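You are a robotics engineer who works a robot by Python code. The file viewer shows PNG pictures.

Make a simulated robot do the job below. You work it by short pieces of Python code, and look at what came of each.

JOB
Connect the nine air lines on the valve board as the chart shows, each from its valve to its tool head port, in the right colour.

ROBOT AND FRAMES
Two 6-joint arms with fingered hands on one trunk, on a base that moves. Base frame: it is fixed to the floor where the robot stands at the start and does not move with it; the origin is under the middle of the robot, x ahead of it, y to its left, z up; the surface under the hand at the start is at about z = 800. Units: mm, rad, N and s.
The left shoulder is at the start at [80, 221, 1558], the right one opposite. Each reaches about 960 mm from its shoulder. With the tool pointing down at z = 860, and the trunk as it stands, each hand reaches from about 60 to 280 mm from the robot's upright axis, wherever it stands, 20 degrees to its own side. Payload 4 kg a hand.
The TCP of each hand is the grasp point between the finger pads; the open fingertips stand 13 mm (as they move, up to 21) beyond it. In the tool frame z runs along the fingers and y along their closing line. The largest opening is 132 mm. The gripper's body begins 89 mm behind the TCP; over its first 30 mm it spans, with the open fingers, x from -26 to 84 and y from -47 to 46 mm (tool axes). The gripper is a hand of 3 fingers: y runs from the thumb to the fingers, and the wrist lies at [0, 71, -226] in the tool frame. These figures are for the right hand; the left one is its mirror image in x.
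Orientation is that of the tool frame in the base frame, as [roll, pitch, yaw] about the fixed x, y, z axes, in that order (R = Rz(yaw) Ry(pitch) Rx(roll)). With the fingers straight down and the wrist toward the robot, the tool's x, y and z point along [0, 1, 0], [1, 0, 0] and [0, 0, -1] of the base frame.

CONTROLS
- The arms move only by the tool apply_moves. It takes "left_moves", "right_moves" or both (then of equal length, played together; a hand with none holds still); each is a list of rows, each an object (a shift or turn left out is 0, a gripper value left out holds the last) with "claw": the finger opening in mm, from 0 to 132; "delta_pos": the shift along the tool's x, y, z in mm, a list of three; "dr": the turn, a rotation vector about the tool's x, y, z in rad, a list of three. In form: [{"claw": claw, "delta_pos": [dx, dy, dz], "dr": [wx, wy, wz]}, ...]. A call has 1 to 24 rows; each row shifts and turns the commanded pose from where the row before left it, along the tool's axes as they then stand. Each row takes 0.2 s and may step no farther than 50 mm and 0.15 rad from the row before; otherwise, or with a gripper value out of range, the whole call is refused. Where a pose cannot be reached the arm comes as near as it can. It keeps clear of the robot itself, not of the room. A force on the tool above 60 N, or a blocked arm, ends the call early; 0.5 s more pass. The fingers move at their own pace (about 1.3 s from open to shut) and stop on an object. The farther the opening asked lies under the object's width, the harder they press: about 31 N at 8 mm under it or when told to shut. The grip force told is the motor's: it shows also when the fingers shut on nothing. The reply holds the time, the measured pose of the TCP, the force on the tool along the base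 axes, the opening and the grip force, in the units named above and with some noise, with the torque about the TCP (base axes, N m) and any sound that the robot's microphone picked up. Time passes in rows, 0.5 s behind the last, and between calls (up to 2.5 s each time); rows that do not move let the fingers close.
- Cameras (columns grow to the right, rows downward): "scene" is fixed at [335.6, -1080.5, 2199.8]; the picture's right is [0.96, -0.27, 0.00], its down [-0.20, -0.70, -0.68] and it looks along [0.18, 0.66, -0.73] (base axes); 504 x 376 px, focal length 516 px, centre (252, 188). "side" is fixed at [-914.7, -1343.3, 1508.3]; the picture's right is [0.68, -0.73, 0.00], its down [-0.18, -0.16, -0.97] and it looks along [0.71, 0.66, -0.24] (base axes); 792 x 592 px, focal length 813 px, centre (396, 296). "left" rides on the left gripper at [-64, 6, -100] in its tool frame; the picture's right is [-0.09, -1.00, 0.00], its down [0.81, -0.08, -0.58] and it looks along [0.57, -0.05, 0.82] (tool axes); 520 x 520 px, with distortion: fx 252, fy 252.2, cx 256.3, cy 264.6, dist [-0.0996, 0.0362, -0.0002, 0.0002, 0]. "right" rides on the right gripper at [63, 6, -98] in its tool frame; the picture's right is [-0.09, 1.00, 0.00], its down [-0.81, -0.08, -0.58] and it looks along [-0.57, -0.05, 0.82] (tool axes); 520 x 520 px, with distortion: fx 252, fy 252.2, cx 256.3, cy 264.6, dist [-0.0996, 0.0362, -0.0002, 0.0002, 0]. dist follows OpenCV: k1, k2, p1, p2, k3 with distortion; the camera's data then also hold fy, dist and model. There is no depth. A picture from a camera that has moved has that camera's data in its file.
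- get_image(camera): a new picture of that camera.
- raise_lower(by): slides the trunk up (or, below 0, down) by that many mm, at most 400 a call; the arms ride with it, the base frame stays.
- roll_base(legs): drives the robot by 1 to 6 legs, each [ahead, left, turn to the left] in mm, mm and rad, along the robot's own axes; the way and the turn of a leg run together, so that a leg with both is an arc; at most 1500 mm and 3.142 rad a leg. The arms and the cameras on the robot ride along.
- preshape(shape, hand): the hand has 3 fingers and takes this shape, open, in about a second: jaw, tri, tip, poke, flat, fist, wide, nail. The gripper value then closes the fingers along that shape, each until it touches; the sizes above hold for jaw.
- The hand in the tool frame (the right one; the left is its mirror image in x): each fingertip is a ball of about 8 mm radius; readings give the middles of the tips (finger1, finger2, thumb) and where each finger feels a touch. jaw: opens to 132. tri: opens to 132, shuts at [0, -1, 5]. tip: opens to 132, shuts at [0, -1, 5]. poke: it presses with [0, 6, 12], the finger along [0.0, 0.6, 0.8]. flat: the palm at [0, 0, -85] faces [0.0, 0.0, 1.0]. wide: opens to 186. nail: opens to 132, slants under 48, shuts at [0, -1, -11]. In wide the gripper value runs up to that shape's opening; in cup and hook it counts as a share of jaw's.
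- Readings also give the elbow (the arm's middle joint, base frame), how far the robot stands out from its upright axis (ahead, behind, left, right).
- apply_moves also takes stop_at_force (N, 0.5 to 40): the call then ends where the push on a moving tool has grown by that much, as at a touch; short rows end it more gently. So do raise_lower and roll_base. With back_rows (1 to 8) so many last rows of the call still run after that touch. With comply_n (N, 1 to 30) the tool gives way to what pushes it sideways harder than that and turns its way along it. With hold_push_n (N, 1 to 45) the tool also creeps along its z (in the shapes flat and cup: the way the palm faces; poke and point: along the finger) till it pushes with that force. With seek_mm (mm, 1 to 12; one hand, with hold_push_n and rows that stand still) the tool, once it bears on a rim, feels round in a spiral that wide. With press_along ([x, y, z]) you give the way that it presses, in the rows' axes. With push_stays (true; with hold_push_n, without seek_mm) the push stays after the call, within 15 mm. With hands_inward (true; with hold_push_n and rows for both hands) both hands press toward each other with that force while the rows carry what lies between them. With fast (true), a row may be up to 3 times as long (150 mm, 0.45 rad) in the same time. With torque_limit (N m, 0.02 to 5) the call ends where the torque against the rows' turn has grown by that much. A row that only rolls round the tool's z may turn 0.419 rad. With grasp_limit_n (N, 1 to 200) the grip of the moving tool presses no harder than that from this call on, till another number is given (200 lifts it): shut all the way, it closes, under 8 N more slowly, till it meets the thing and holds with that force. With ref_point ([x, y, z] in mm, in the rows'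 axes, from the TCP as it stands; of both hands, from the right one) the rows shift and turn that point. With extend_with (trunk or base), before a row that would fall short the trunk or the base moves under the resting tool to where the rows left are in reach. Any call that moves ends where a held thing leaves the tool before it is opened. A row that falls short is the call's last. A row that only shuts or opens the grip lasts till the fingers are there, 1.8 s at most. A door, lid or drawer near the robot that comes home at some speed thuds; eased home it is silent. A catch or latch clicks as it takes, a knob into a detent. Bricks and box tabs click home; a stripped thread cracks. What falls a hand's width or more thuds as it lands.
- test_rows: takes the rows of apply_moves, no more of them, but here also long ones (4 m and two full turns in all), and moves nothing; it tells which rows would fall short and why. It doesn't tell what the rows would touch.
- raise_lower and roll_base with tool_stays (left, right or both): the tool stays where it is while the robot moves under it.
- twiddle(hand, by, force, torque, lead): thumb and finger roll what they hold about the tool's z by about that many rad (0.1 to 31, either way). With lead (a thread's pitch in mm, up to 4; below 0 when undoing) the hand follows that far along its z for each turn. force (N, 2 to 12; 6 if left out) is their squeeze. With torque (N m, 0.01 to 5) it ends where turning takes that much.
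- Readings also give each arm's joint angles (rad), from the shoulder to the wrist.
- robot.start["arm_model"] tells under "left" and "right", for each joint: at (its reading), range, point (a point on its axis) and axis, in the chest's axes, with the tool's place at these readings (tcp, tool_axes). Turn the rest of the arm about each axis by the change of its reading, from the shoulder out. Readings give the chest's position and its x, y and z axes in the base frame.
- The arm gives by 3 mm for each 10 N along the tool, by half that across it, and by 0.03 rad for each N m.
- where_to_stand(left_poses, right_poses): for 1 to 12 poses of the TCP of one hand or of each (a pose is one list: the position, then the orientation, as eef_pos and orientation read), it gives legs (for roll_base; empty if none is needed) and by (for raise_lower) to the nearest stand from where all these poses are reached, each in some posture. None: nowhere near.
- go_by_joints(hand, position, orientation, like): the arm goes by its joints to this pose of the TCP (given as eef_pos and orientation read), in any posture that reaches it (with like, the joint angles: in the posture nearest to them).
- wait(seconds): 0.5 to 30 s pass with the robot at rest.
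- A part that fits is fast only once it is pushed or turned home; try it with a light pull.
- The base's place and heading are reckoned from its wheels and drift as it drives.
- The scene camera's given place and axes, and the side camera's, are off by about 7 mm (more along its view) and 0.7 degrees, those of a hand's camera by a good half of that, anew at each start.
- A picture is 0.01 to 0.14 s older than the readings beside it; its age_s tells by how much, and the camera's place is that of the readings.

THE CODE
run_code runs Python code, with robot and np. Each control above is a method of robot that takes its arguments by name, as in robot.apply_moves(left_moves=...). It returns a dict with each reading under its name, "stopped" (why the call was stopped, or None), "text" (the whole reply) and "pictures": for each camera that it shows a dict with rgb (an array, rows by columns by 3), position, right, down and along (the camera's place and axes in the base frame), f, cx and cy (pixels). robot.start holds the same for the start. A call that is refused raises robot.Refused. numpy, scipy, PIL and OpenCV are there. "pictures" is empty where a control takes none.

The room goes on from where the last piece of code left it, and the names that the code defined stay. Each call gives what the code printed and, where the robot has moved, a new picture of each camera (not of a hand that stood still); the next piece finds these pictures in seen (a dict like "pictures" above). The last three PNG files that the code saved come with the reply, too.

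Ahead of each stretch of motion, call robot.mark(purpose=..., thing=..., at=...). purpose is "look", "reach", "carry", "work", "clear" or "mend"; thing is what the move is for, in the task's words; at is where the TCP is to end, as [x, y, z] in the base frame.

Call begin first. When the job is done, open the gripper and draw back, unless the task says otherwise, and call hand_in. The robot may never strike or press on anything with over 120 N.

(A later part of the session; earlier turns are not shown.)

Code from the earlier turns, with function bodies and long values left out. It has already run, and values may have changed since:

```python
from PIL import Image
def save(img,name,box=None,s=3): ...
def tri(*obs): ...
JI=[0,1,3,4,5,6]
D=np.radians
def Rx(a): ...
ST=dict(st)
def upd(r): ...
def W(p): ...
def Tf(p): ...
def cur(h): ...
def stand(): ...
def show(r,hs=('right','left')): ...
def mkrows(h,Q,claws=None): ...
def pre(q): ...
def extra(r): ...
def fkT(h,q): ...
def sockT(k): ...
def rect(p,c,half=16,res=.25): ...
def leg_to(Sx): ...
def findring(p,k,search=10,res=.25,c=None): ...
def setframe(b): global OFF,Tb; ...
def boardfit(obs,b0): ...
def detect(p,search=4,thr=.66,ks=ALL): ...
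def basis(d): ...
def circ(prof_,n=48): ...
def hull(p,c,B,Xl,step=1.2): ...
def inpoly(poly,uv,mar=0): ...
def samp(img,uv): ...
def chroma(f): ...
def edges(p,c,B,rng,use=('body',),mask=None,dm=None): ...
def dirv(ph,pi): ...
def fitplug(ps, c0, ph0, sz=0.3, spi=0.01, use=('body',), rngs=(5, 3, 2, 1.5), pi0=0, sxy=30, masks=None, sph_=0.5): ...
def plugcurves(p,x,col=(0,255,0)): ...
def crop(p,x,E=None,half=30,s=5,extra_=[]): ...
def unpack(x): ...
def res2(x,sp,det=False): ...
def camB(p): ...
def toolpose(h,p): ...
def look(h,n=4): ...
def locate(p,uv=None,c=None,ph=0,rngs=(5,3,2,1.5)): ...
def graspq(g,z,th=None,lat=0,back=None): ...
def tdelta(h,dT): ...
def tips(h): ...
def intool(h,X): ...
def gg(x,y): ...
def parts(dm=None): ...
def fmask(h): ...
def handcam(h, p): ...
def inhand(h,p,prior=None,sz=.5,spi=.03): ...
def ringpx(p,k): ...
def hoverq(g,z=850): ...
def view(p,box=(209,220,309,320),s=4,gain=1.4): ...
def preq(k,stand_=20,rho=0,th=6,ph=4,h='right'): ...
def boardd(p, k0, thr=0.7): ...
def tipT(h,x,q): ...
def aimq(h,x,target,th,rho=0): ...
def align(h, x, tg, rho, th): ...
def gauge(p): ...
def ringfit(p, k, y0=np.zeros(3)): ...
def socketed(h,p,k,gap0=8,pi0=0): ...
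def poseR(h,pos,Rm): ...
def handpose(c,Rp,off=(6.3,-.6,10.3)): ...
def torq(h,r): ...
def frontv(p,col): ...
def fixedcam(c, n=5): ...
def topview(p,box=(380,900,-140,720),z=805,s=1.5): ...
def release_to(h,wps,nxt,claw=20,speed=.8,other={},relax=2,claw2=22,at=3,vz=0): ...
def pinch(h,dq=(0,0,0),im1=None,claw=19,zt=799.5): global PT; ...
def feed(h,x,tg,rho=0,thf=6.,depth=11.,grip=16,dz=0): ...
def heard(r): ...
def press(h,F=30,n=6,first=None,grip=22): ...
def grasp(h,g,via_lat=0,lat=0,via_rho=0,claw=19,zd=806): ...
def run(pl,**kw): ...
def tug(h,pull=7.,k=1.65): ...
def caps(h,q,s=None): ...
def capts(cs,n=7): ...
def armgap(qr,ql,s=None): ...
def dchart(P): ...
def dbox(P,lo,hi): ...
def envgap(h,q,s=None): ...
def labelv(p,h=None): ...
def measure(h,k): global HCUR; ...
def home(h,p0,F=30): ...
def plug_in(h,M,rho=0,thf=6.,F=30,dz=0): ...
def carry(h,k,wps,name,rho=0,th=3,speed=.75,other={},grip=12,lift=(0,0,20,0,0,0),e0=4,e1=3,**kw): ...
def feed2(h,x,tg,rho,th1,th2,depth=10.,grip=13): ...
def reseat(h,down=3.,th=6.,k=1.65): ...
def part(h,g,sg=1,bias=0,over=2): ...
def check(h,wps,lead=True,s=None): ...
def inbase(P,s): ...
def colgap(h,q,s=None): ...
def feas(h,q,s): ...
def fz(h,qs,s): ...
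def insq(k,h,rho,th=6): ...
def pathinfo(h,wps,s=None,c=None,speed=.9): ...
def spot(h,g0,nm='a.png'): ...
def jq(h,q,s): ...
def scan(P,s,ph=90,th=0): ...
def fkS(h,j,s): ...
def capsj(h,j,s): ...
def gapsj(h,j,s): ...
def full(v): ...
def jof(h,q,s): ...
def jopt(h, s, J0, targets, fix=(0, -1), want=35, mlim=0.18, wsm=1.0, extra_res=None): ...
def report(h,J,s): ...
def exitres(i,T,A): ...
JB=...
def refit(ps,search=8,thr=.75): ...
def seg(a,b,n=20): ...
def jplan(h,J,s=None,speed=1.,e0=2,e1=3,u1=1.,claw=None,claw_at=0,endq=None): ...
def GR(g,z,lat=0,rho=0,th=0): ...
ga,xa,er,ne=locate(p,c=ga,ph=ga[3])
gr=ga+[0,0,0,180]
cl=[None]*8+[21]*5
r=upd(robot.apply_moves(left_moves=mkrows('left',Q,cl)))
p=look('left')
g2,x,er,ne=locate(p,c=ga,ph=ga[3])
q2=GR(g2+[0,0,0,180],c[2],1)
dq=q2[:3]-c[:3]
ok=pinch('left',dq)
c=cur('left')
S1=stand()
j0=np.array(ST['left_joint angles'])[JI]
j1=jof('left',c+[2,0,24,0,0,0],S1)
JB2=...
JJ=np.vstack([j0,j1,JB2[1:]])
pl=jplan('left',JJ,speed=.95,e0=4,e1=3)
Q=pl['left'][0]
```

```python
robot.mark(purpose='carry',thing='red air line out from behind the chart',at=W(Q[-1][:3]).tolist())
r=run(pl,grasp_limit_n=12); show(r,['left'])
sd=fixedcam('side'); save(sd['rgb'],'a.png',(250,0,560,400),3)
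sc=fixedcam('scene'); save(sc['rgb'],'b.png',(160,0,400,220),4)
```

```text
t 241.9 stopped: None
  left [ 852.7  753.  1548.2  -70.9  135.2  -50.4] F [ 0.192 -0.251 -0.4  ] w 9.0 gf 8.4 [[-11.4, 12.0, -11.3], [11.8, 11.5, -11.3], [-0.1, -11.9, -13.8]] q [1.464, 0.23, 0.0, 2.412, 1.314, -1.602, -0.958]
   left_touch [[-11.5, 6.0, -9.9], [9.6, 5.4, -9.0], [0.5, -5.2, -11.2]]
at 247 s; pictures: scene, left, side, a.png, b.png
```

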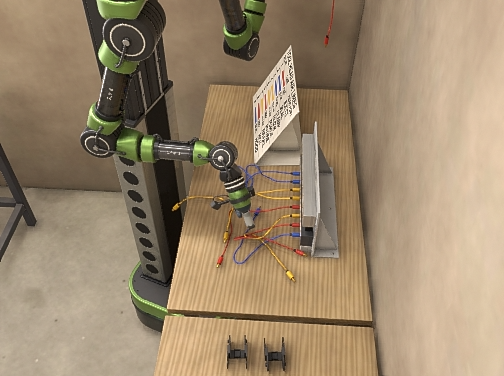

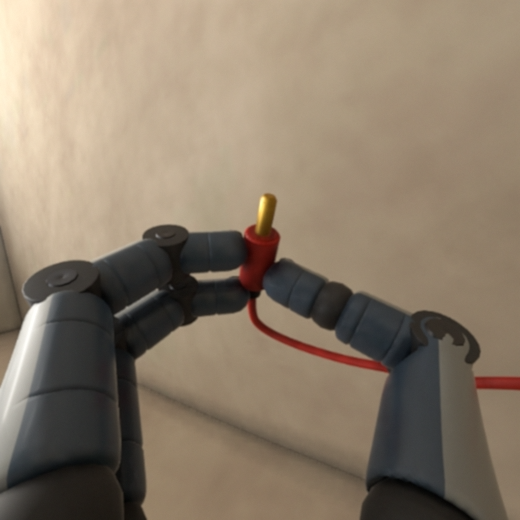

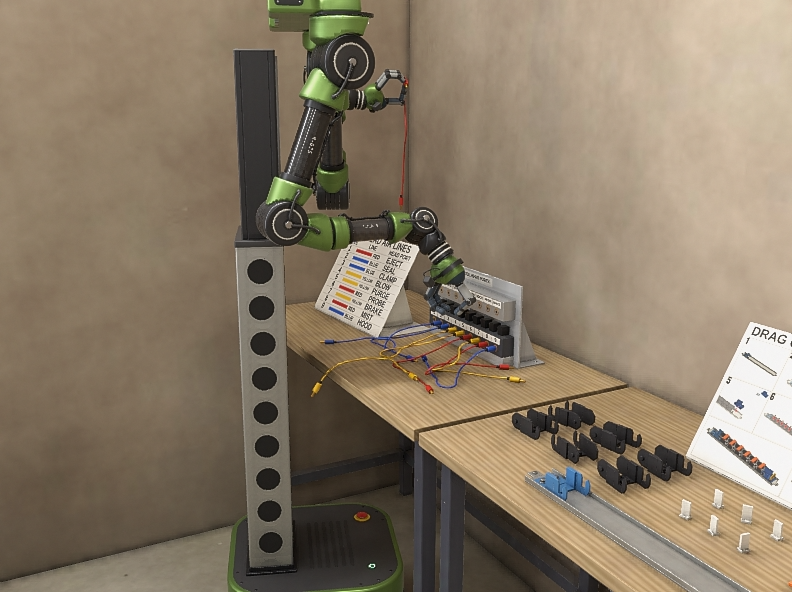

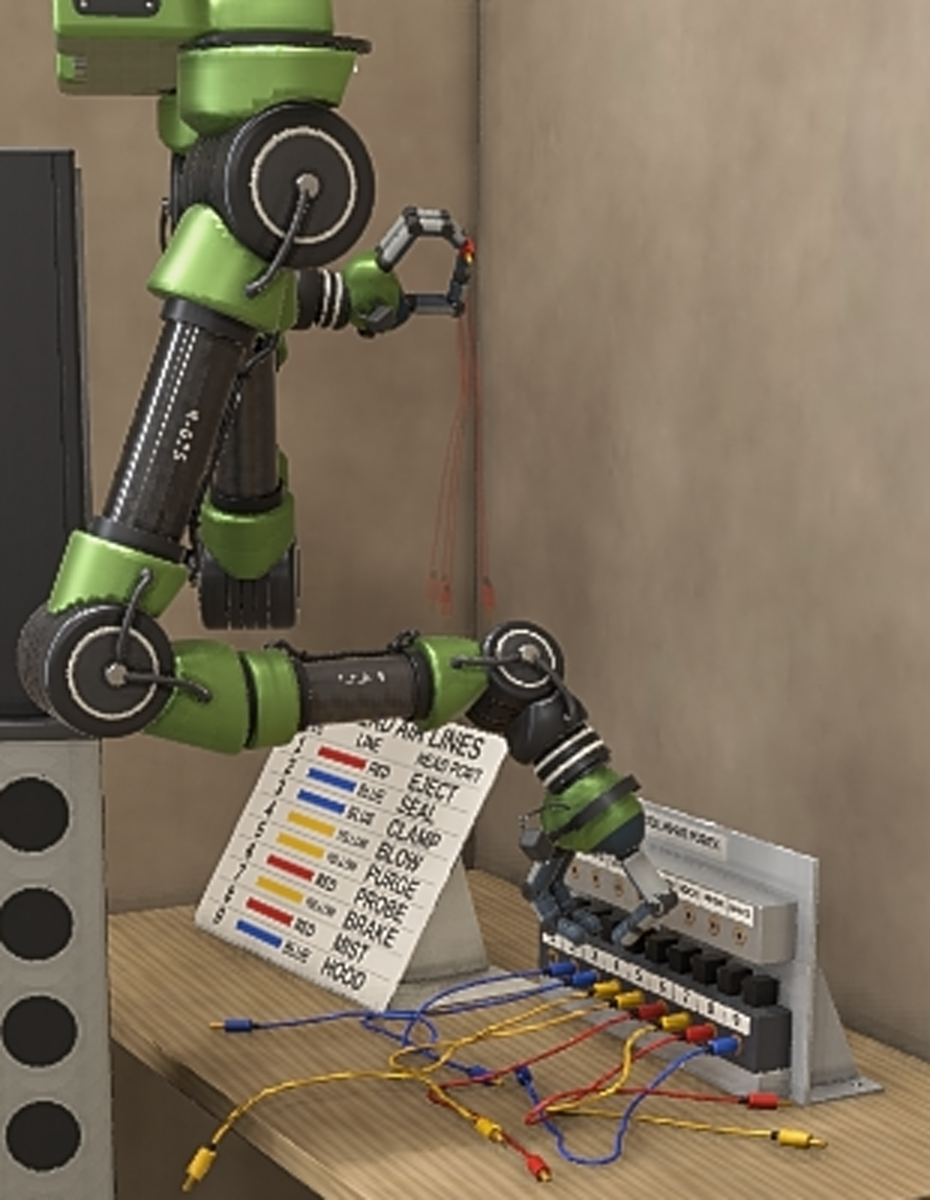

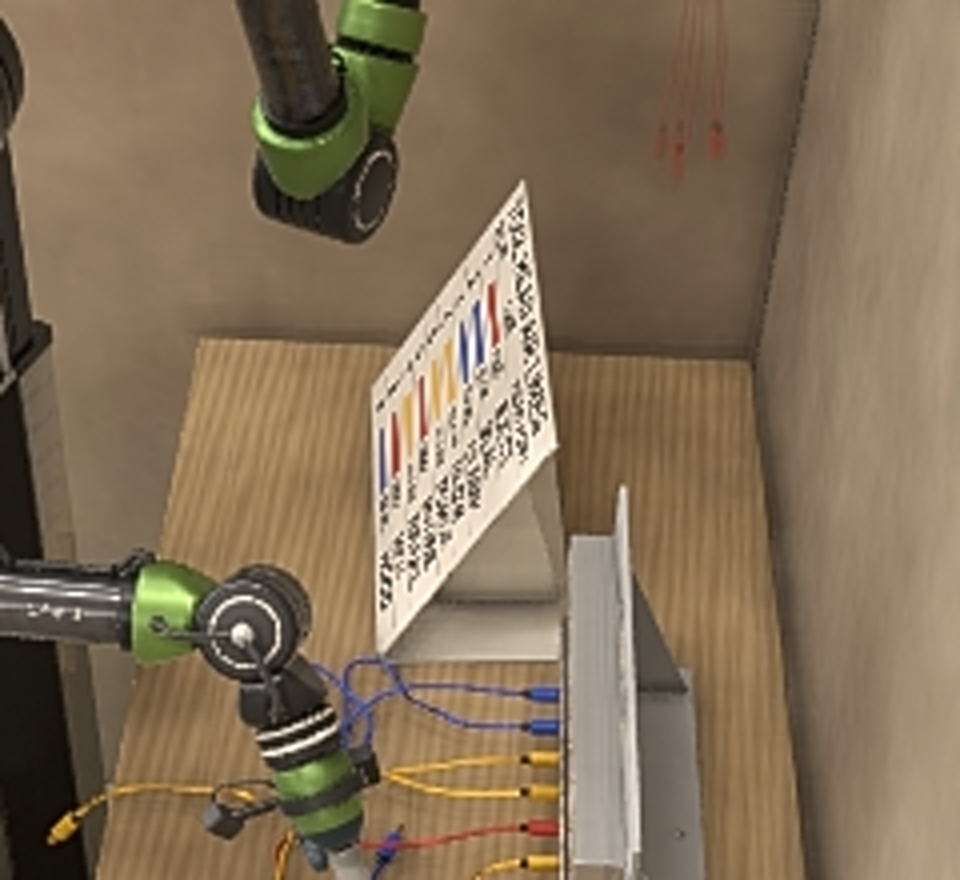

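```python
print(tri((sd,(402,207)),(sc,(328,46))),Tf(tri((sd,(402,207)),(sc,(328,46)))[0]).round())
S2=(250,285,D(-8),stand()[3]); j0=np.array(ST['left_joint angles'])[JI]
print(fkS('left',full(j0),S2)[0].round())
jE=jof('left',[465,545,815,80,0,0],S2)
tg={2:([560,790,1400],[.02,.02,.02]),4:([478,820,1255],[.06,.05,.05]),5:([470,790,1150],[.04,.03,.03]),6:([468,735,1040],[.04,.03,.03]),8:([466,605,870],[.04,.02,.02])}
JC=jopt('left',S2,np.linspace(j0,jE,10),tg,mlim=.15,extra_res=exitres); report('left',JC,S2)
print([fkS('left',full(v),S2)[1][:,0].round(1).tolist() for v in JC])
Image.fromarray(topview(sc,(330,800,100,1000),s=1.4)).save('a.png')
```

```text
(array([1067.621,  478.132, 1139.741]), [1.8, 1.8]) [ 862.  809. 1140.]
[ 666.  753. 1548.]
[ 666  753 1548  -59  135  -50] [ 1.46  0.23  2.41  1.31 -1.6  -0.96] m 0.15 gaps [293 379 149 180]
[ 618  783 1475  -79  176  -51] [ 1.57 -0.15  2.42  1.37 -1.38 -0.89] m 0.15 gaps [320 380 198 106]
[ 567  806 1401  -87 -153  -48] [ 1.65 -0.44  2.42  1.34 -1.16 -0.8 ] m 0.14 gaps [293 394 201  53]
[ 518  824 1329  -87 -132  -52] [ 1.7  -0.61  2.43  1.16 -0.98 -0.65] m 0.14 gaps [269 404 187  65]
[ 481  820 1252  -93 -113  -62] [ 1.73 -0.72  2.42  0.87 -0.93 -0.5 ] m 0.14 gaps [262 411 192  76]
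[ 472  789 1149 -142  -62  -69] [ 1.73 -0.75  2.37  0.56 -1.1  -0.41] m 0.14 gaps [244 391 216  77]
[ 468  740 1039  173  -23  -53] [ 1.68 -0.68  2.25  0.32 -1.41 -0.41] m 0.19 gaps [212 350 256  64]
[467 684 938 149 -12 -30] [ 1.48 -0.54  2.02  0.09 -1.71 -0.42] m 0.3 gaps [160 318 290  27]
[470 616 862 118  -4  -8] [ 1.   -0.42  1.74 -0.15 -1.87 -0.4 ] m 0.14 gaps [108 274 308  23]
[464 543 815  80   0   0] [ 0.37 -0.43  1.57 -0.26 -1.79 -0.37] m 0.22 gaps [ 84 204 418  21]
[[0.1, 0.9, 0.4], [-0.1, 1.0, 0.0], [-0.4, 0.9, -0.3], [-0.6, 0.6, -0.5], [-0.8, 0.4, -0.4], [-0.9, 0.4, -0.3], [-0.9, 0.4, -0.2], [-0.8, 0.6, -0.2], [-0.5, 0.9, -0.1], [0.2, 1.0, 0.0]]
at 247 s; pictures: a.png
```

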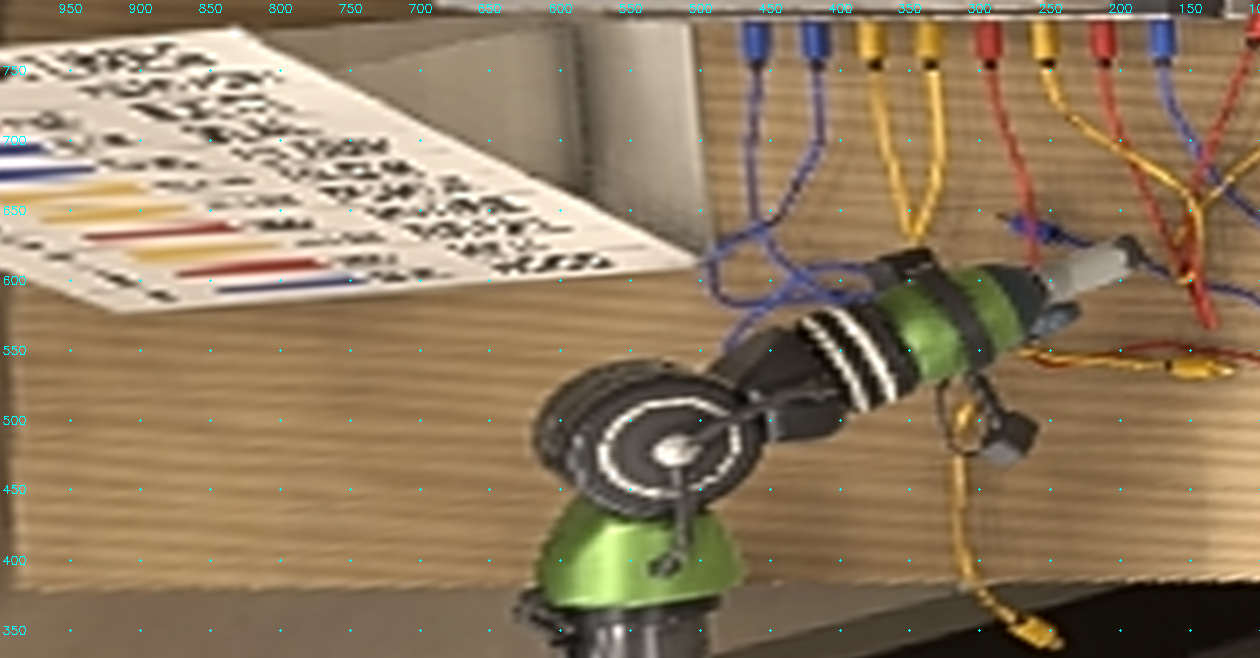

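```python
def exitres2(i,T,A): f_=A[:,0]; return np.array([max(0,f_[2]-.45)*4,max(0,-f_[2]-.5)*4,max(0,.75-f_[1])*3])
zc=stand()[3]
for S2 in((190,260,D(-3),zc),(170,290,D(0),zc)):
    print(S2,fkS('left',full(j0),S2)[0].round())
    jE=jof('left',[470,520,815,82,0,0],S2)
    tg={2:([540,790,1390],[.02,.02,.02]),4:([482,800,1235],[.06,.05,.05]),5:([475,765,1135],[.04,.03,.03]),6:([472,710,1030],[.04,.03,.03]),8:([470,580,868],[.04,.02,.02])}
    JC=jopt('left',S2,np.linspace(j0,jE,10),tg,mlim=.15,extra_res=exitres2); report('left',JC,S2)
    print([fkS('left',full(v),S2)[1][:,0].round(1).tolist() for v in JC]); s=S2
    print('  L',[tuple(map(float,feas('left',insq('u%d'%i,'left',10 if i==1 else 0),s)[::2])) for i in range(1,10)])
    print('  R',[tuple(map(float,feas('right',insq('u%d'%i,'right',15),s)[::2])) for i in range(3,10)])
    print('  v1',feas('left',insq('v1','left',-10),s),'R3b',feas('left',[480,800,798,90,4,0],s),feas('left',[480,840,798,90,4,0],s),'R3a',feas('left',[470,520,798,-98,4,0],s),'B2b',feas('left',hoverq((597,290,-65),798),s),'Y1b',feas('left',hoverq((533,165,-90),798),s))
```

```text
(190, 260, np.float64(-0.05235987755982989), np.float64(1575.5)) [ 564.  762. 1548.]
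[ 564  762 1548  -54  135  -50] [ 1.46  0.23  2.41  1.31 -1.6  -0.96] m 0.15 gaps [370 450 159 180]
[ 552  781 1470  -50  138  -63] [ 1.52  0.09  2.42  1.19 -1.69 -0.95] m 0.15 gaps [377 447 174 170]
[ 534  795 1393  -45  141  -76] [ 1.56 -0.04  2.42  1.03 -1.76 -0.93] m 0.15 gaps [339 447 194 140]
[ 508  805 1316   20   86  -89] [ 1.6  -0.15  2.42  0.84 -1.8  -0.88] m 0.15 gaps [318 448 200 104]
[ 483  799 1233  134  -21  -76] [ 1.58 -0.26  2.4   0.62 -1.84 -0.82] m 0.17 gaps [293 451 203  76]
[ 475  765 1134  137  -20  -59] [ 1.47 -0.34  2.31  0.4  -1.86 -0.74] m 0.15 gaps [253 432 230  52]
[ 473  712 1032  131  -15  -41] [ 1.27 -0.39  2.15  0.19 -1.86 -0.64] m 0.15 gaps [201 372 263  33]
[473 649 944 119 -10 -26] [ 0.99 -0.38  1.95  0.01 -1.86 -0.52] m 0.15 gaps [154 323 291  35]
[471 583 871 102  -4 -12] [ 0.62 -0.34  1.71 -0.11 -1.86 -0.39] m 0.15 gaps [117 271 347  50]
[469 519 814  82   0   0] [ 0.18 -0.23  1.43 -0.18 -1.87 -0.26] m 0.14 gaps [ 81 199 415  82]
[[0.0, 0.9, 0.4], [-0.0, 1.0, 0.3], [-0.1, 1.0, 0.2], [-0.3, 1.0, 0.0], [-0.4, 0.9, -0.1], [-0.5, 0.9, -0.2], [-0.5, 0.8, -0.2], [-0.4, 0.9, -0.2], [-0.2, 1.0, -0.1], [0.1, 1.0, 0.0]]
  L [(0.42, 173.0), (0.42, 173.0), (0.38, 173.0), (0.35, 173.0), (0.33, 174.0), (0.33, 174.0), (0.35, 175.0), (0.15, 178.0), (-1.0, -999.0)]
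  R [(0.17, 176.0), (0.41, 175.0), (0.47, 174.0), (0.46, 174.0), (0.46, 174.0), (0.47, 175.0), (0.49, 176.0)]
  v1 (np.float64(0.57), -2, 179) R3b (np.float64(0.47), 40, 182) (np.float64(0.3), 37, 187) R3a (np.float64(0.66), 77, -6) B2b (np.float64(0.87), 125, 109) Y1b (np.float64(0.78), 179, 102)
(170, 290, np.float64(0.0), np.float64(1575.5)) [ 517.  811. 1548.]
[ 517  811 1548  -51  135  -50] [ 1.46  0.23  2.41  1.31 -1.6  -0.96] m 0.15 gaps [399 492 123 180]
[ 527  805 1470  -50  136  -62] [ 1.44  0.09  2.42  1.2  -1.69 -0.97] m 0.15 gaps [392 478 141 171]
[ 527  801 1392  -46  136  -74] [ 1.43 -0.05  2.42  1.05 -1.76 -0.97] m 0.15 gaps [342 475 161 143]
[ 507  805 1315    2   95  -87] [ 1.45 -0.16  2.42  0.86 -1.81 -0.95] m 0.15 gaps [318 479 184 103]
[ 484  798 1233  118  -14  -76] [ 1.44 -0.27  2.41  0.63 -1.84 -0.9 ] m 0.16 gaps [293 485 203  69]
[ 476  765 1134  126  -19  -59] [ 1.31 -0.36  2.31  0.4  -1.86 -0.81] m 0.15 gaps [252 434 223  43]
[ 474  713 1031  121  -17  -42] [ 1.09 -0.38  2.14  0.2  -1.86 -0.69] m 0.14 gaps [199 370 238  31]
[473 650 943 112 -12 -27] [ 0.79 -0.37  1.94  0.05 -1.86 -0.52] m 0.15 gaps [153 321 273  41]
[471 583 869  98  -7 -13] [ 0.42 -0.3   1.68 -0.04 -1.86 -0.34] m 0.15 gaps [116 271 337  59]
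[469 520 814  82   0   0] [-0.   -0.16  1.36 -0.09 -1.89 -0.14] m 0.11 gaps [ 81 201 413 102]
[[-0.0, 0.9, 0.4], [0.0, 0.9, 0.3], [-0.0, 1.0, 0.2], [-0.1, 1.0, 0.1], [-0.3, 1.0, -0.1], [-0.3, 0.9, -0.2], [-0.3, 0.9, -0.2], [-0.3, 0.9, -0.2], [-0.1, 1.0, -0.1], [0.1, 1.0, 0.0]]
  L [(0.42, 177.0), (0.43, 176.0), (0.41, 176.0), (0.4, 176.0), (0.41, 177.0), (0.18, 179.0), (-1.0, -999.0), (-1.0, -999.0), (-1.0, -999.0)]
  R [(0.32, 179.0), (0.49, 178.0), (0.48, 177.0), (0.48, 177.0), (0.49, 177.0), (0.5, 178.0), (0.53, 179.0)]
  v1 (np.float64(0.32), -2, 183) R3b (np.float64(0.41), 40, 182) (np.float64(0.34), 37, 186) R3a (np.float64(0.67), 77, 27) B2b (np.float64(0.72), 125, 120) Y1b (np.float64(0.6), 179, 106)
at 247 s; pictures: none, as the robot has not moved
```

```python
S2=(185,272,D(-3),zc); leg=leg_to(S2); print(leg, fkS('left',full(j0),S2)[0].round())
robot.mark(purpose='carry',thing='red air line out from behind the chart',at=W(fkS('left',full(j0),S2)[0]).tolist())
r=upd(robot.roll_base(legs=[leg])); extra(r); show(r); print(stand())
pr=look('right'); b=refit([pr],search=10)
sc=fixedcam('scene',3); Image.fromarray(topview(sc,(330,800,100,1000),s=1.4)).save('a.png')
```

```text
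[-135.81559953309645, -138.98943299479197, 0.29532886879085896] [ 559.  774. 1548.]
  > left_touch: [[-13.4, 4.7, -4.2], [11.5, 3.1, -3.6], [-2.4, -6.8, -5.4]]
t 249.9 stopped: None
  right [525.9  63.7 976.3  42.6  10.3   0.3] F [ 0.414 -0.281 -0.1  ] w 21.8 gf 0.1 [[11.5, 17.6, -11.8], [-11.6, 18.6, -10.7], [0.1, -19.2, -12.3]] q [-0.26, -0.508, 0.0, 2.098, -0.567, -1.134, -1.906]
  left [ 555.9  777.  1550.4  -53.2  135.2  -50.4] F [ 0.095  0.033 -0.2  ] w 6.6 gf 12.7 [[-12.8, 10.5, -10.8], [12.1, 8.4, -12.0], [-0.5, -11.4, -14.6]] q [1.464, 0.23, 0.0, 2.416, 1.312, -1.602, -0.956]
   left_touch [[-13.4, 4.7, -4.2], [11.5, 3.1, -3.6], [-2.4, -6.8, -5.4]]
(np.float64(184.27675543275305), np.float64(271.411970251773), np.float64(-0.04368874635068881), np.float64(1575.8))
{'u6': (0.75, [-3.2, 3.6]), 'u7': (0.84, [-2.2, 3.1]), 'u8': (0.87, [-1.6, 2.7]), 'u9': (0.89, [-1.2, 2.3])}
shift [7.5 2.1 0. ] yaw 0.02 err 0.24 4
at 254 s; pictures: scene, right, left, side, a.png
```

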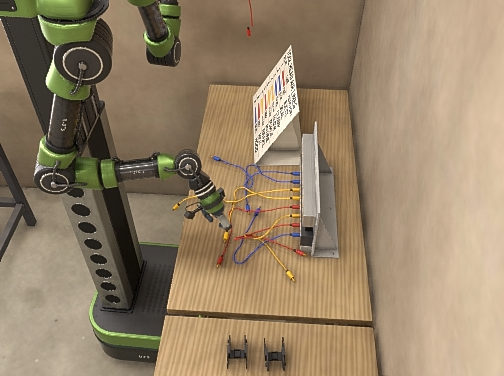

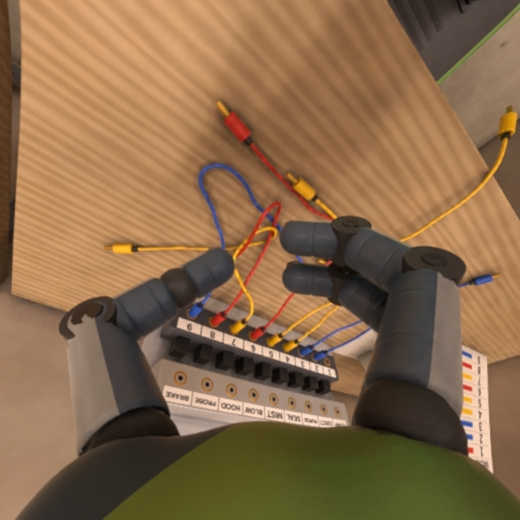

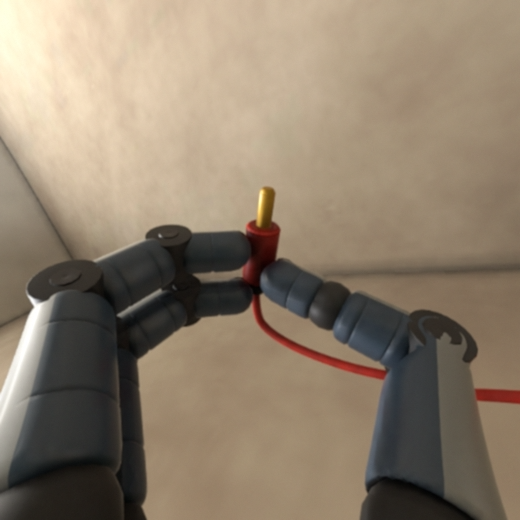

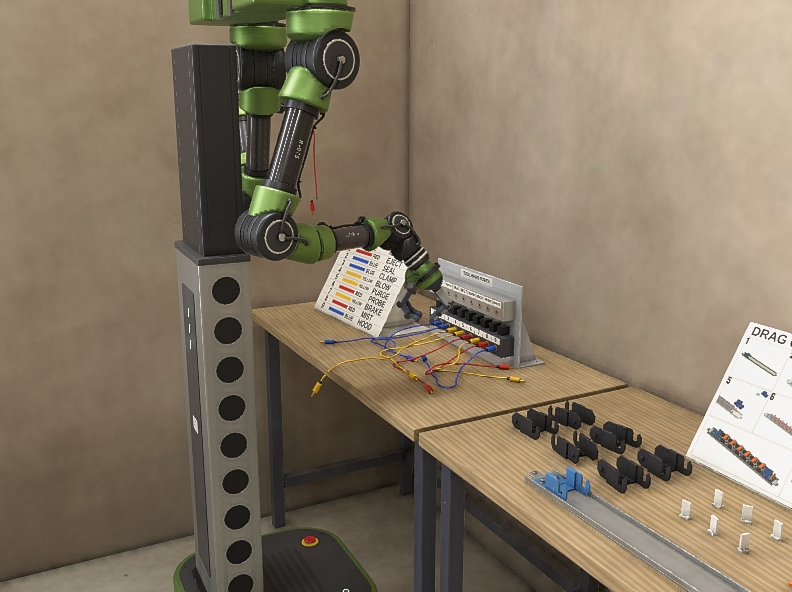

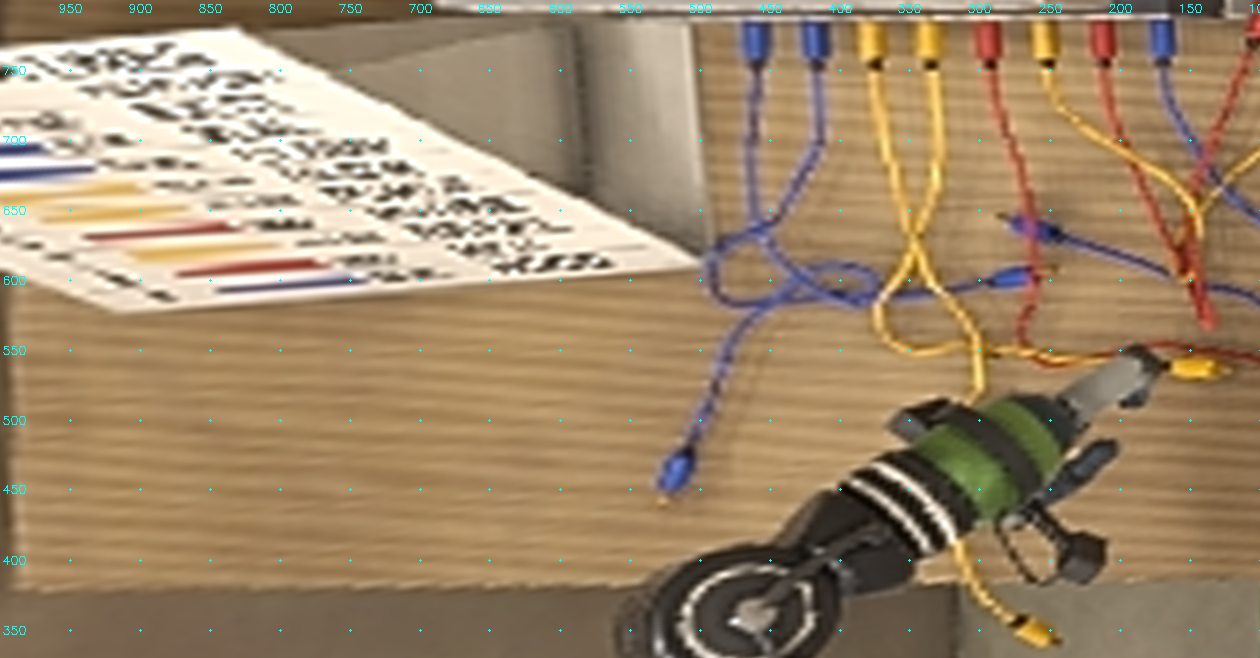

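```python
setframe(b); S2=stand(); j0=np.array(ST['left_joint angles'])[JI]; print(S2)
qE=np.array([438,425,806,90,0,0.]); jE=jof('left',qE+[0,8,14,0,0,0],S2)
tg={2:([520,810,1375],[.02,.02,.02]),3:([495,820,1290],[.03,.03,.02]),4:([482,795,1215],[.06,.05,.05]),5:([472,735,1150],[.04,.03,.03]),6:([462,660,1080],[.04,.03,.03]),7:([452,580,1000],[.04,.03,.03]),8:([444,500,910],[.04,.03,.03])}
JC=jopt('left',S2,np.linspace(j0,jE,10),tg,mlim=.14,extra_res=exitres2,want=30); report('left',JC,S2)
JJ=np.vstack([JC,jof('left',qE,S2)]); pl=jplan('left',JJ,speed=.95,e0=2,e1=3,endq=qE); Q=pl['left'][0]; print(Q[-5:].round(1))
print(min(armgap(cur('right'),q_) for q_ in Q))
```

```text
(np.float64(176.78014909861918), np.float64(269.5142923693769), np.float64(-0.044003208010790995), np.float64(1575.8))
[ 546  774 1549  -53  135  -50] [ 1.46  0.23  2.42  1.31 -1.6  -0.96] m 0.15 gaps [383 467 150 180]
[ 535  799 1460  -31  120  -58] [ 1.52  0.1   2.43  1.1  -1.68 -1.09] m 0.14 gaps [388 462 165 171]
[ 518  815 1374   -1   93  -63] [ 1.53 -0.01  2.43  0.85 -1.73 -1.22] m 0.14 gaps [351 460 167 152]
[ 497  818 1291   31   63  -59] [ 1.51 -0.1   2.43  0.56 -1.77 -1.34] m 0.14 gaps [315 461 170 123]
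[ 482  793 1216   49   40  -51] [ 1.42 -0.19  2.42  0.29 -1.79 -1.45] m 0.14 gaps [285 468 195  96]
[ 472  736 1148   58   22  -43] [ 1.27 -0.29  2.41  0.07 -1.83 -1.5 ] m 0.15 gaps [260 413 245  62]
[ 464  663 1074   64    5  -35] [ 1.04 -0.39  2.32 -0.1  -1.87 -1.43] m 0.14 gaps [230 351 283  29]
[461 586 988  70  -7 -26] [ 0.73 -0.44  2.12 -0.17 -1.89 -1.14] m 0.11 gaps [191 296 329  15]
[450 503 900  77  -9 -15] [ 0.29 -0.44  1.87 -0.09 -1.88 -0.55] m 0.12 gaps [157 271 413  23]
[437 433 819  90   0   0] [-0.17 -0.27  1.47  0.15 -1.89  0.21] m 0.12 gaps [125 228 424  83]
rows 25 margin 0.11 env [152, 157, 165, 170, 168, 166, 168, 174, 186, 205, 230, 253, 243, 230, 216, 201, 188, 177, 166, 150, 132, 124, 124, 124, 122] col 5.0 end [438. 425. 806.  90.  -0.   0.]
[[449.3 468.6 858.2  83.3  -6.5  -7.8]
 [444.  446.7 833.9  87.4  -3.   -3. ]
 [437.5 431.6 818.7  90.3   0.3   0.3]
 [435.2 423.4 806.9  90.9   1.2   1. ]
 [438.  425.  806.   90.   -0.    0. ]]
(219, 'fore', 'elbow')
at 254 s; pictures: none, as the robot has not moved
```

```python
_g=gapsj
def gapsj(h,j,s):
    T,A,G=_g(h,j,s); G=G.copy(); G[3]=np.where(G[3]<38,30+(G[3]-38)*3,G[3]); return T,A,G
tg.update({6:([480,660,1070],[.02,.03,.02]),7:([475,580,985],[.02,.03,.02]),8:([455,500,900],[.02,.03,.02])})
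JC=jopt('left',S2,JC,tg,mlim=.14,extra_res=exitres2,want=30); gapsj=_g; report('left',JC,S2)
JJ=np.vstack([JC[:-1],jof('left',qE,S2)]); pl=jplan('left',JJ,speed=1.0,e0=2,e1=3,endq=qE); Q=pl['left'][0]; print(Q[-5:].round(1))
print(robot.test_rows(left_moves=pl['left'][1][:24])['text'][:200])
```

```text
[ 546  774 1549  -53  135  -50] [ 1.46  0.23  2.42  1.31 -1.6  -0.96] m 0.15 gaps [383 467 150 180]
[ 535  799 1461  -32  120  -58] [ 1.52  0.1   2.43  1.1  -1.67 -1.09] m 0.14 gaps [389 462 166 171]
[ 518  815 1375   -2   95  -63] [ 1.54 -0.01  2.43  0.86 -1.73 -1.21] m 0.14 gaps [351 460 168 150]
[ 496  817 1292   31   64  -62] [ 1.52 -0.11  2.42  0.6  -1.76 -1.31] m 0.15 gaps [316 461 173 120]
[ 482  793 1216   53   39  -56] [ 1.45 -0.2   2.41  0.35 -1.8  -1.37] m 0.16 gaps [287 468 201  93]
[ 476  736 1144   67   18  -49] [ 1.31 -0.3   2.38  0.16 -1.85 -1.38] m 0.16 gaps [255 411 244  60]
[ 487  663 1060   76    0  -41] [ 1.06 -0.37  2.24  0.02 -1.87 -1.27] m 0.13 gaps [205 332 269  38]
[492 584 969  81 -12 -29] [ 0.73 -0.38  2.01 -0.05 -1.89 -0.97] m 0.12 gaps [154 268 316  37]
[473 503 885  86 -11 -14] [ 0.31 -0.38  1.78 -0.01 -1.88 -0.43] m 0.12 gaps [130 249 403  37]
[437 433 819  90   0   0] [-0.17 -0.27  1.47  0.15 -1.89  0.21] m 0.12 gaps [125 228 424  83]
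rows 23 margin 0.12 env [153, 158, 166, 170, 168, 168, 172, 184, 204, 228, 247, 233, 213, 192, 173, 156, 144, 136, 126, 115, 114, 118, 122] col 30.0 end [438. 425. 806.  90.  -0.   0.]
[[472.1 496.4 879.7  85.8 -10.7 -13.1]
 [462.9 466.5 847.8  87.4  -7.7  -7.8]
 [452.5 444.3 825.1  88.7  -4.3  -3.7]
 [443.2 430.9 811.8  89.6  -1.5  -1.2]
 [438.  425.  806.   90.   -0.    0. ]]
every row is in reach
left fingertips at the last pose, as now bent (base frame): [[557.0, 240.0, 816.0], [562.0, 263.0, 817.0], [540.0, 258.0, 819.0]]
at 257 s; pictures: scene, side
```

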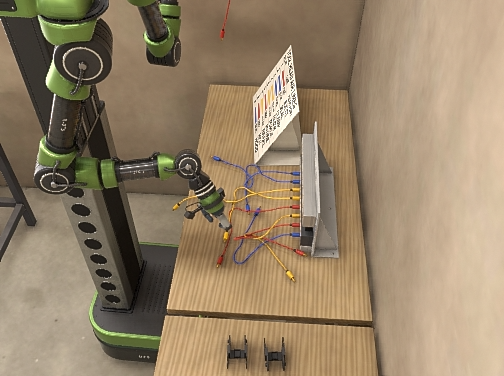

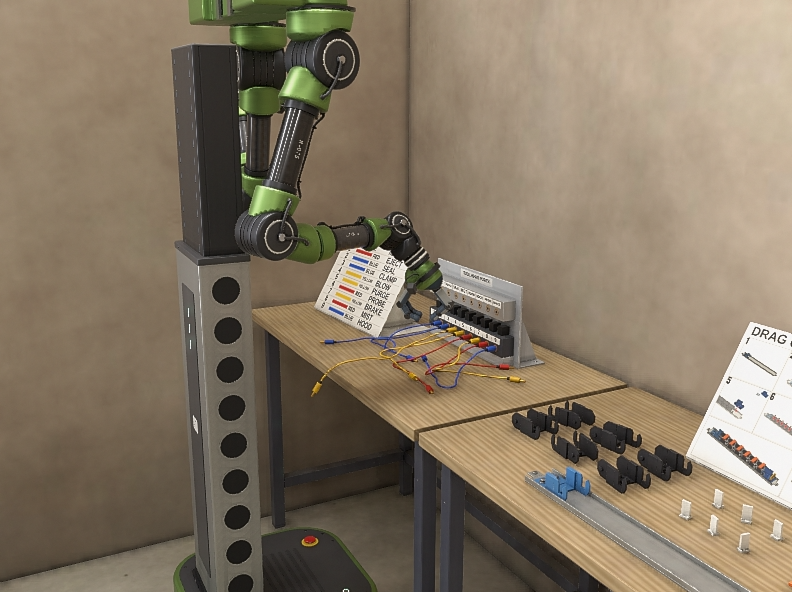

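```python
def redtip(im,box):
    a=im[box[1]:box[3],box[0]:box[2]].astype(float); m=(a[...,0]>110)&(a[...,0]>2.0*a[...,1]); ys,xs=np.nonzero(m)
    if not len(ys): return None
    k=ys>=ys.max()-4; return (round(xs[k].mean()+box[0]),round(ys[k].mean()+box[1]))
o=[]
for i in range(14):
    r=robot.get_image(camera='scene'); o.append((r.get('clock'),redtip(r['pictures']['scene']['rgb'],(190,0,275,70))))
print(o)
```

```text
[(None, (260, 28)), (None, (237, 36)), (None, (231, 31)), (None, (256, 27)), (None, (244, 36)), (None, (229, 32)), (None, (251, 28)), (None, (252, 34)), (None, (231, 34)), (None, (242, 28)), (None, (256, 31)), (None, (237, 35)), (None, (238, 29)), (None, (255, 31))]
at 266 s; pictures: none, as the robot has not moved
```

```python
robot.mark(purpose='carry',thing='red air line to the front of the table',at=W(qE[:3]).tolist())
r=run(pl,grasp_limit_n=9); show(r,['left'])
sc=fixedcam('scene',3); Image.fromarray(topview(sc,(330,800,100,1000),s=1.4)).save('a.png')
p=look('left'); Image.fromarray(view(p,(180,160,340,330))).save('b.png')
```

```text
>> ['heard: thud', 'stopped in row 10 (left hand): the held thing left the tool; the commanded pose is now the measured one']
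t 268.3 stopped: stopped in row 10 (left hand): the held thing left the tool; the commanded pose is now the measured one
  left [ 492.8  813.2 1270.5   37.3   56.7  -60.9] F [-0.405 -0.668 -0.5  ] w 0.1 gf 9.2 [[-11.6, 6.0, -11.1], [11.3, 5.9, -11.0], [0.1, -7.7, -13.1]] q [1.518, -0.138, 0.0, 2.416, 0.545, -1.768, -1.342]
at 268 s; pictures: scene, left, side, a.png, b.png
```

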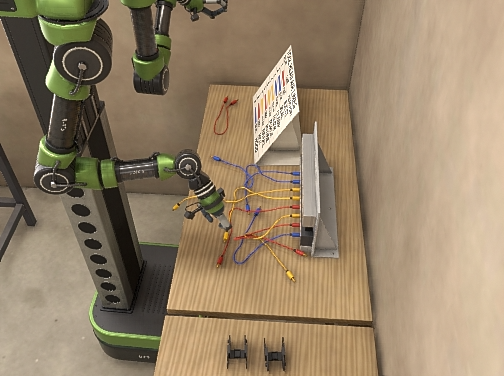

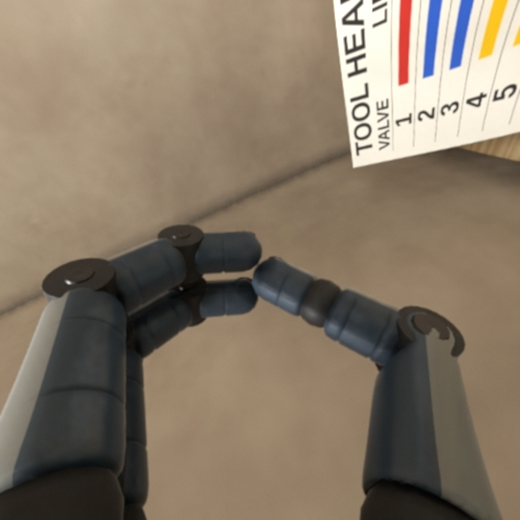

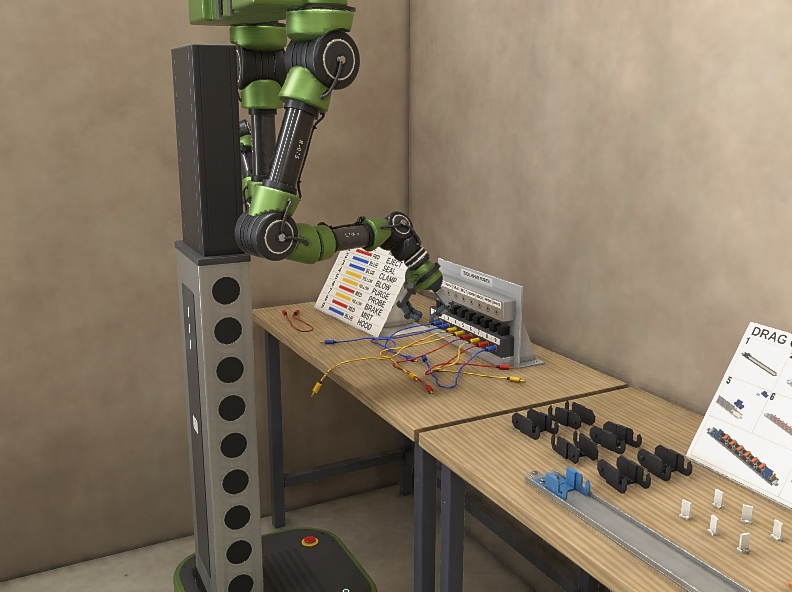

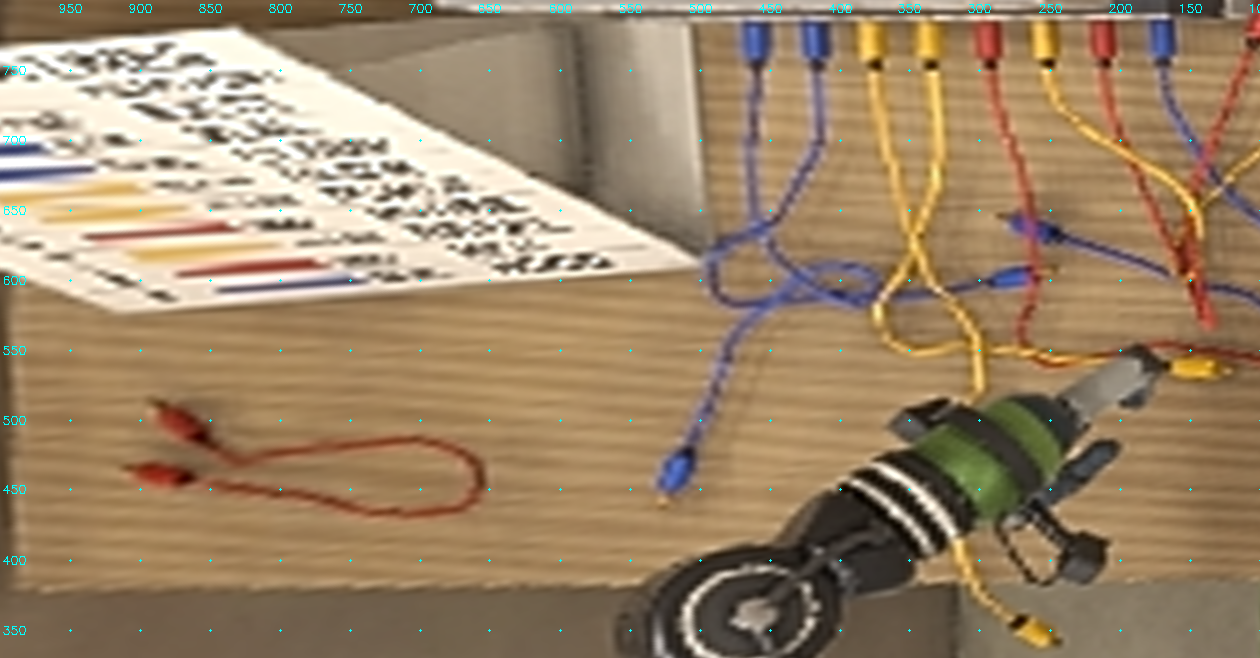

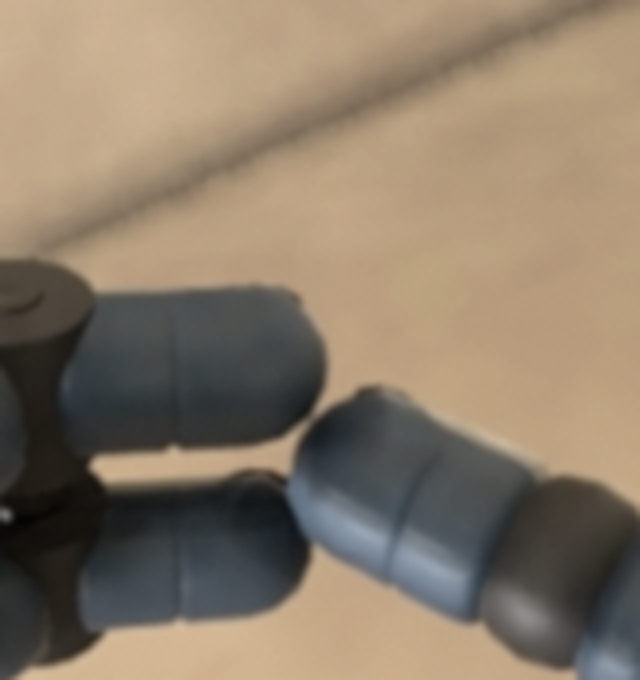

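```python
S2=stand(); j0=np.array(ST['left_joint angles'])[JI]; gR3=(501,868,55); qH=hoverq(gR3,850); print(feas('left',qH,S2),feas('left',hoverq(gR3,797),S2))
JD=jopt('left',S2,np.linspace(j0,jof('left',qH,S2),6),{},want=35,mlim=.16); report('left',JD,S2)
pl=jplan('left',JD,speed=.95,e0=2,e1=3,endq=qH,claw=22)
robot.mark(purpose='mend',thing='fallen red air line plug',at=W(hoverq(gR3,798)[:3]).tolist())
r=run(pl); show(r,['left']); g,p=spot('left',gR3)
```

```text
(np.float64(0.66), 59, 180) (np.float64(0.41), 32, 185)
[ 493  813 1270   37   57  -61] [ 1.52 -0.14  2.42  0.55 -1.77 -1.34] m 0.15 gaps [307 460 178 110]
[ 500  832 1175   60   32  -56] [ 1.4  -0.12  2.23  0.3  -1.74 -1.35] m 0.26 gaps [245 461 164 120]
[ 505  847 1083   70   18  -45] [ 1.28 -0.07  2.01  0.05 -1.69 -1.34] m 0.31 gaps [189 444 147 141]
[506 857 997  72  12 -30] [ 1.15 -0.    1.75 -0.2  -1.62 -1.33] m 0.39 gaps [139 424 133 164]
[503 861 918  66   8 -15] [ 1.02  0.08  1.45 -0.46 -1.5  -1.3 ] m 0.5 gaps [ 95 401 125 173]
[497 859 848  55   4   0] [ 0.9   0.18  1.09 -0.72 -1.35 -1.25] m 0.66 gaps [ 58 338 118 180]
rows 14 margin 0.18 env [174, 169, 164, 157, 149, 141, 133, 128, 111, 94, 80, 69, 62, 59] col 110.0 end [497. 862. 850.  55.   4.   0.]
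t 271.7 stopped: None
  left [496.6 863.8 849.9  55.1   4.    0.1] F [ 0.086  0.981 -0.1  ] w 21.7 gf 0.1 [[-12.4, 19.1, -9.7], [11.4, 19.1, -11.3], [-0.3, -19.8, -11.7]] q [0.906, 0.185, 0.0, 1.084, -0.726, -1.351, -1.251]
hand [496.5 862.5 849.8  55.2   4.    0.3] plug [502.2 868.5 807.   49.9] 0.26 80
at 272 s; pictures: scene, left, side, a.png
```

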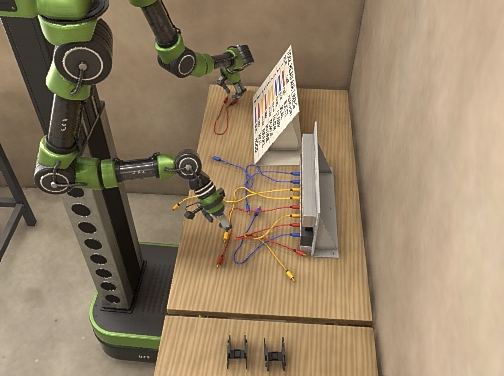

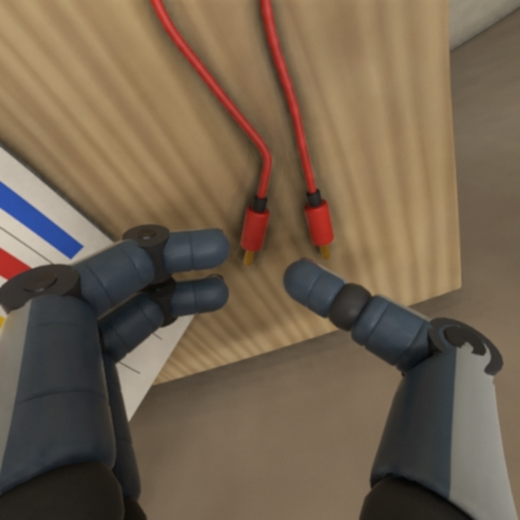

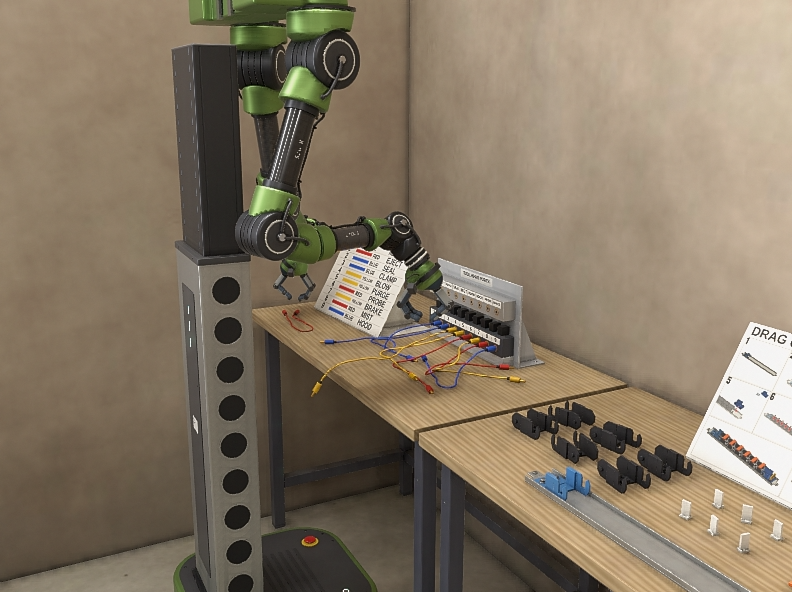

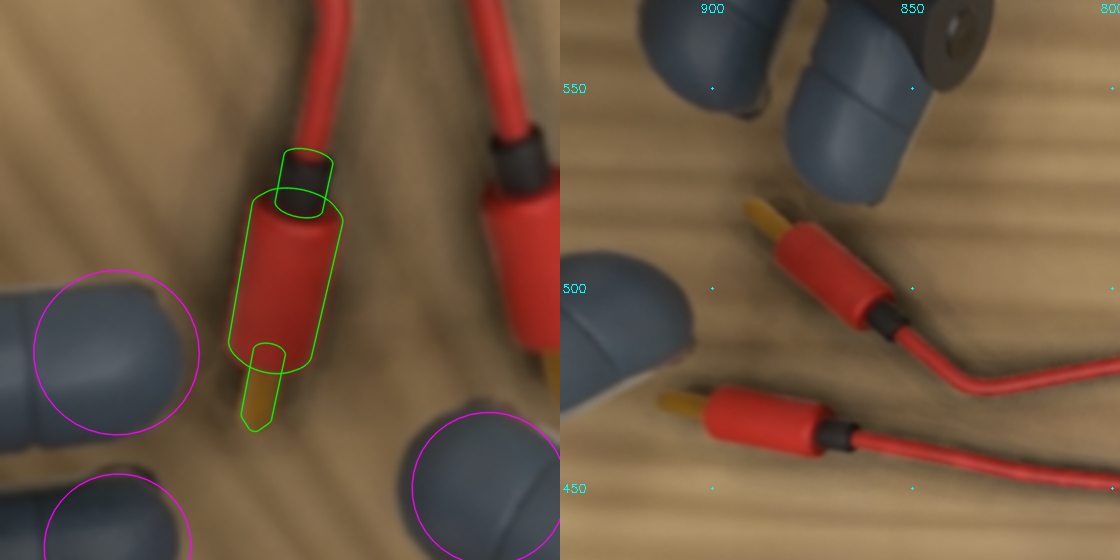

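```python
robot.mark(purpose='reach',thing='red air line plug',at=W(graspq(g,798)[:3]).tolist())
ok=grasp('left',g,lat=1.2); print(ok)
```

```text
down [497.9 862.9 805.8  49.6   3.9  -0.2] plug [503.1 868.7 807.   50.1] 0.9 99 fix [-0.3  1.   0. ] F [ 0.2 -0.  -0.3] None
stand z 798.4 F [-0.8, 1.3, 5.7] [None, None, [-5.1, -17.3, -2.7]]
shut [498.1 864.2 797.3  49.6   4.   -0.3] w 9.3 gf 8.3 F [0.3, 0.7, 1.9] [[-11.6, 11.8, -10.8], [11.8, 12.4, -11.4], [0.3, -12.1, -13.0]] [[-12.3, 5.3, -11.3], [10.8, 5.8, -10.8], [-1.3, -7.0, -10.3]] None
True
at 276 s; pictures: scene, left, side, a.png
```

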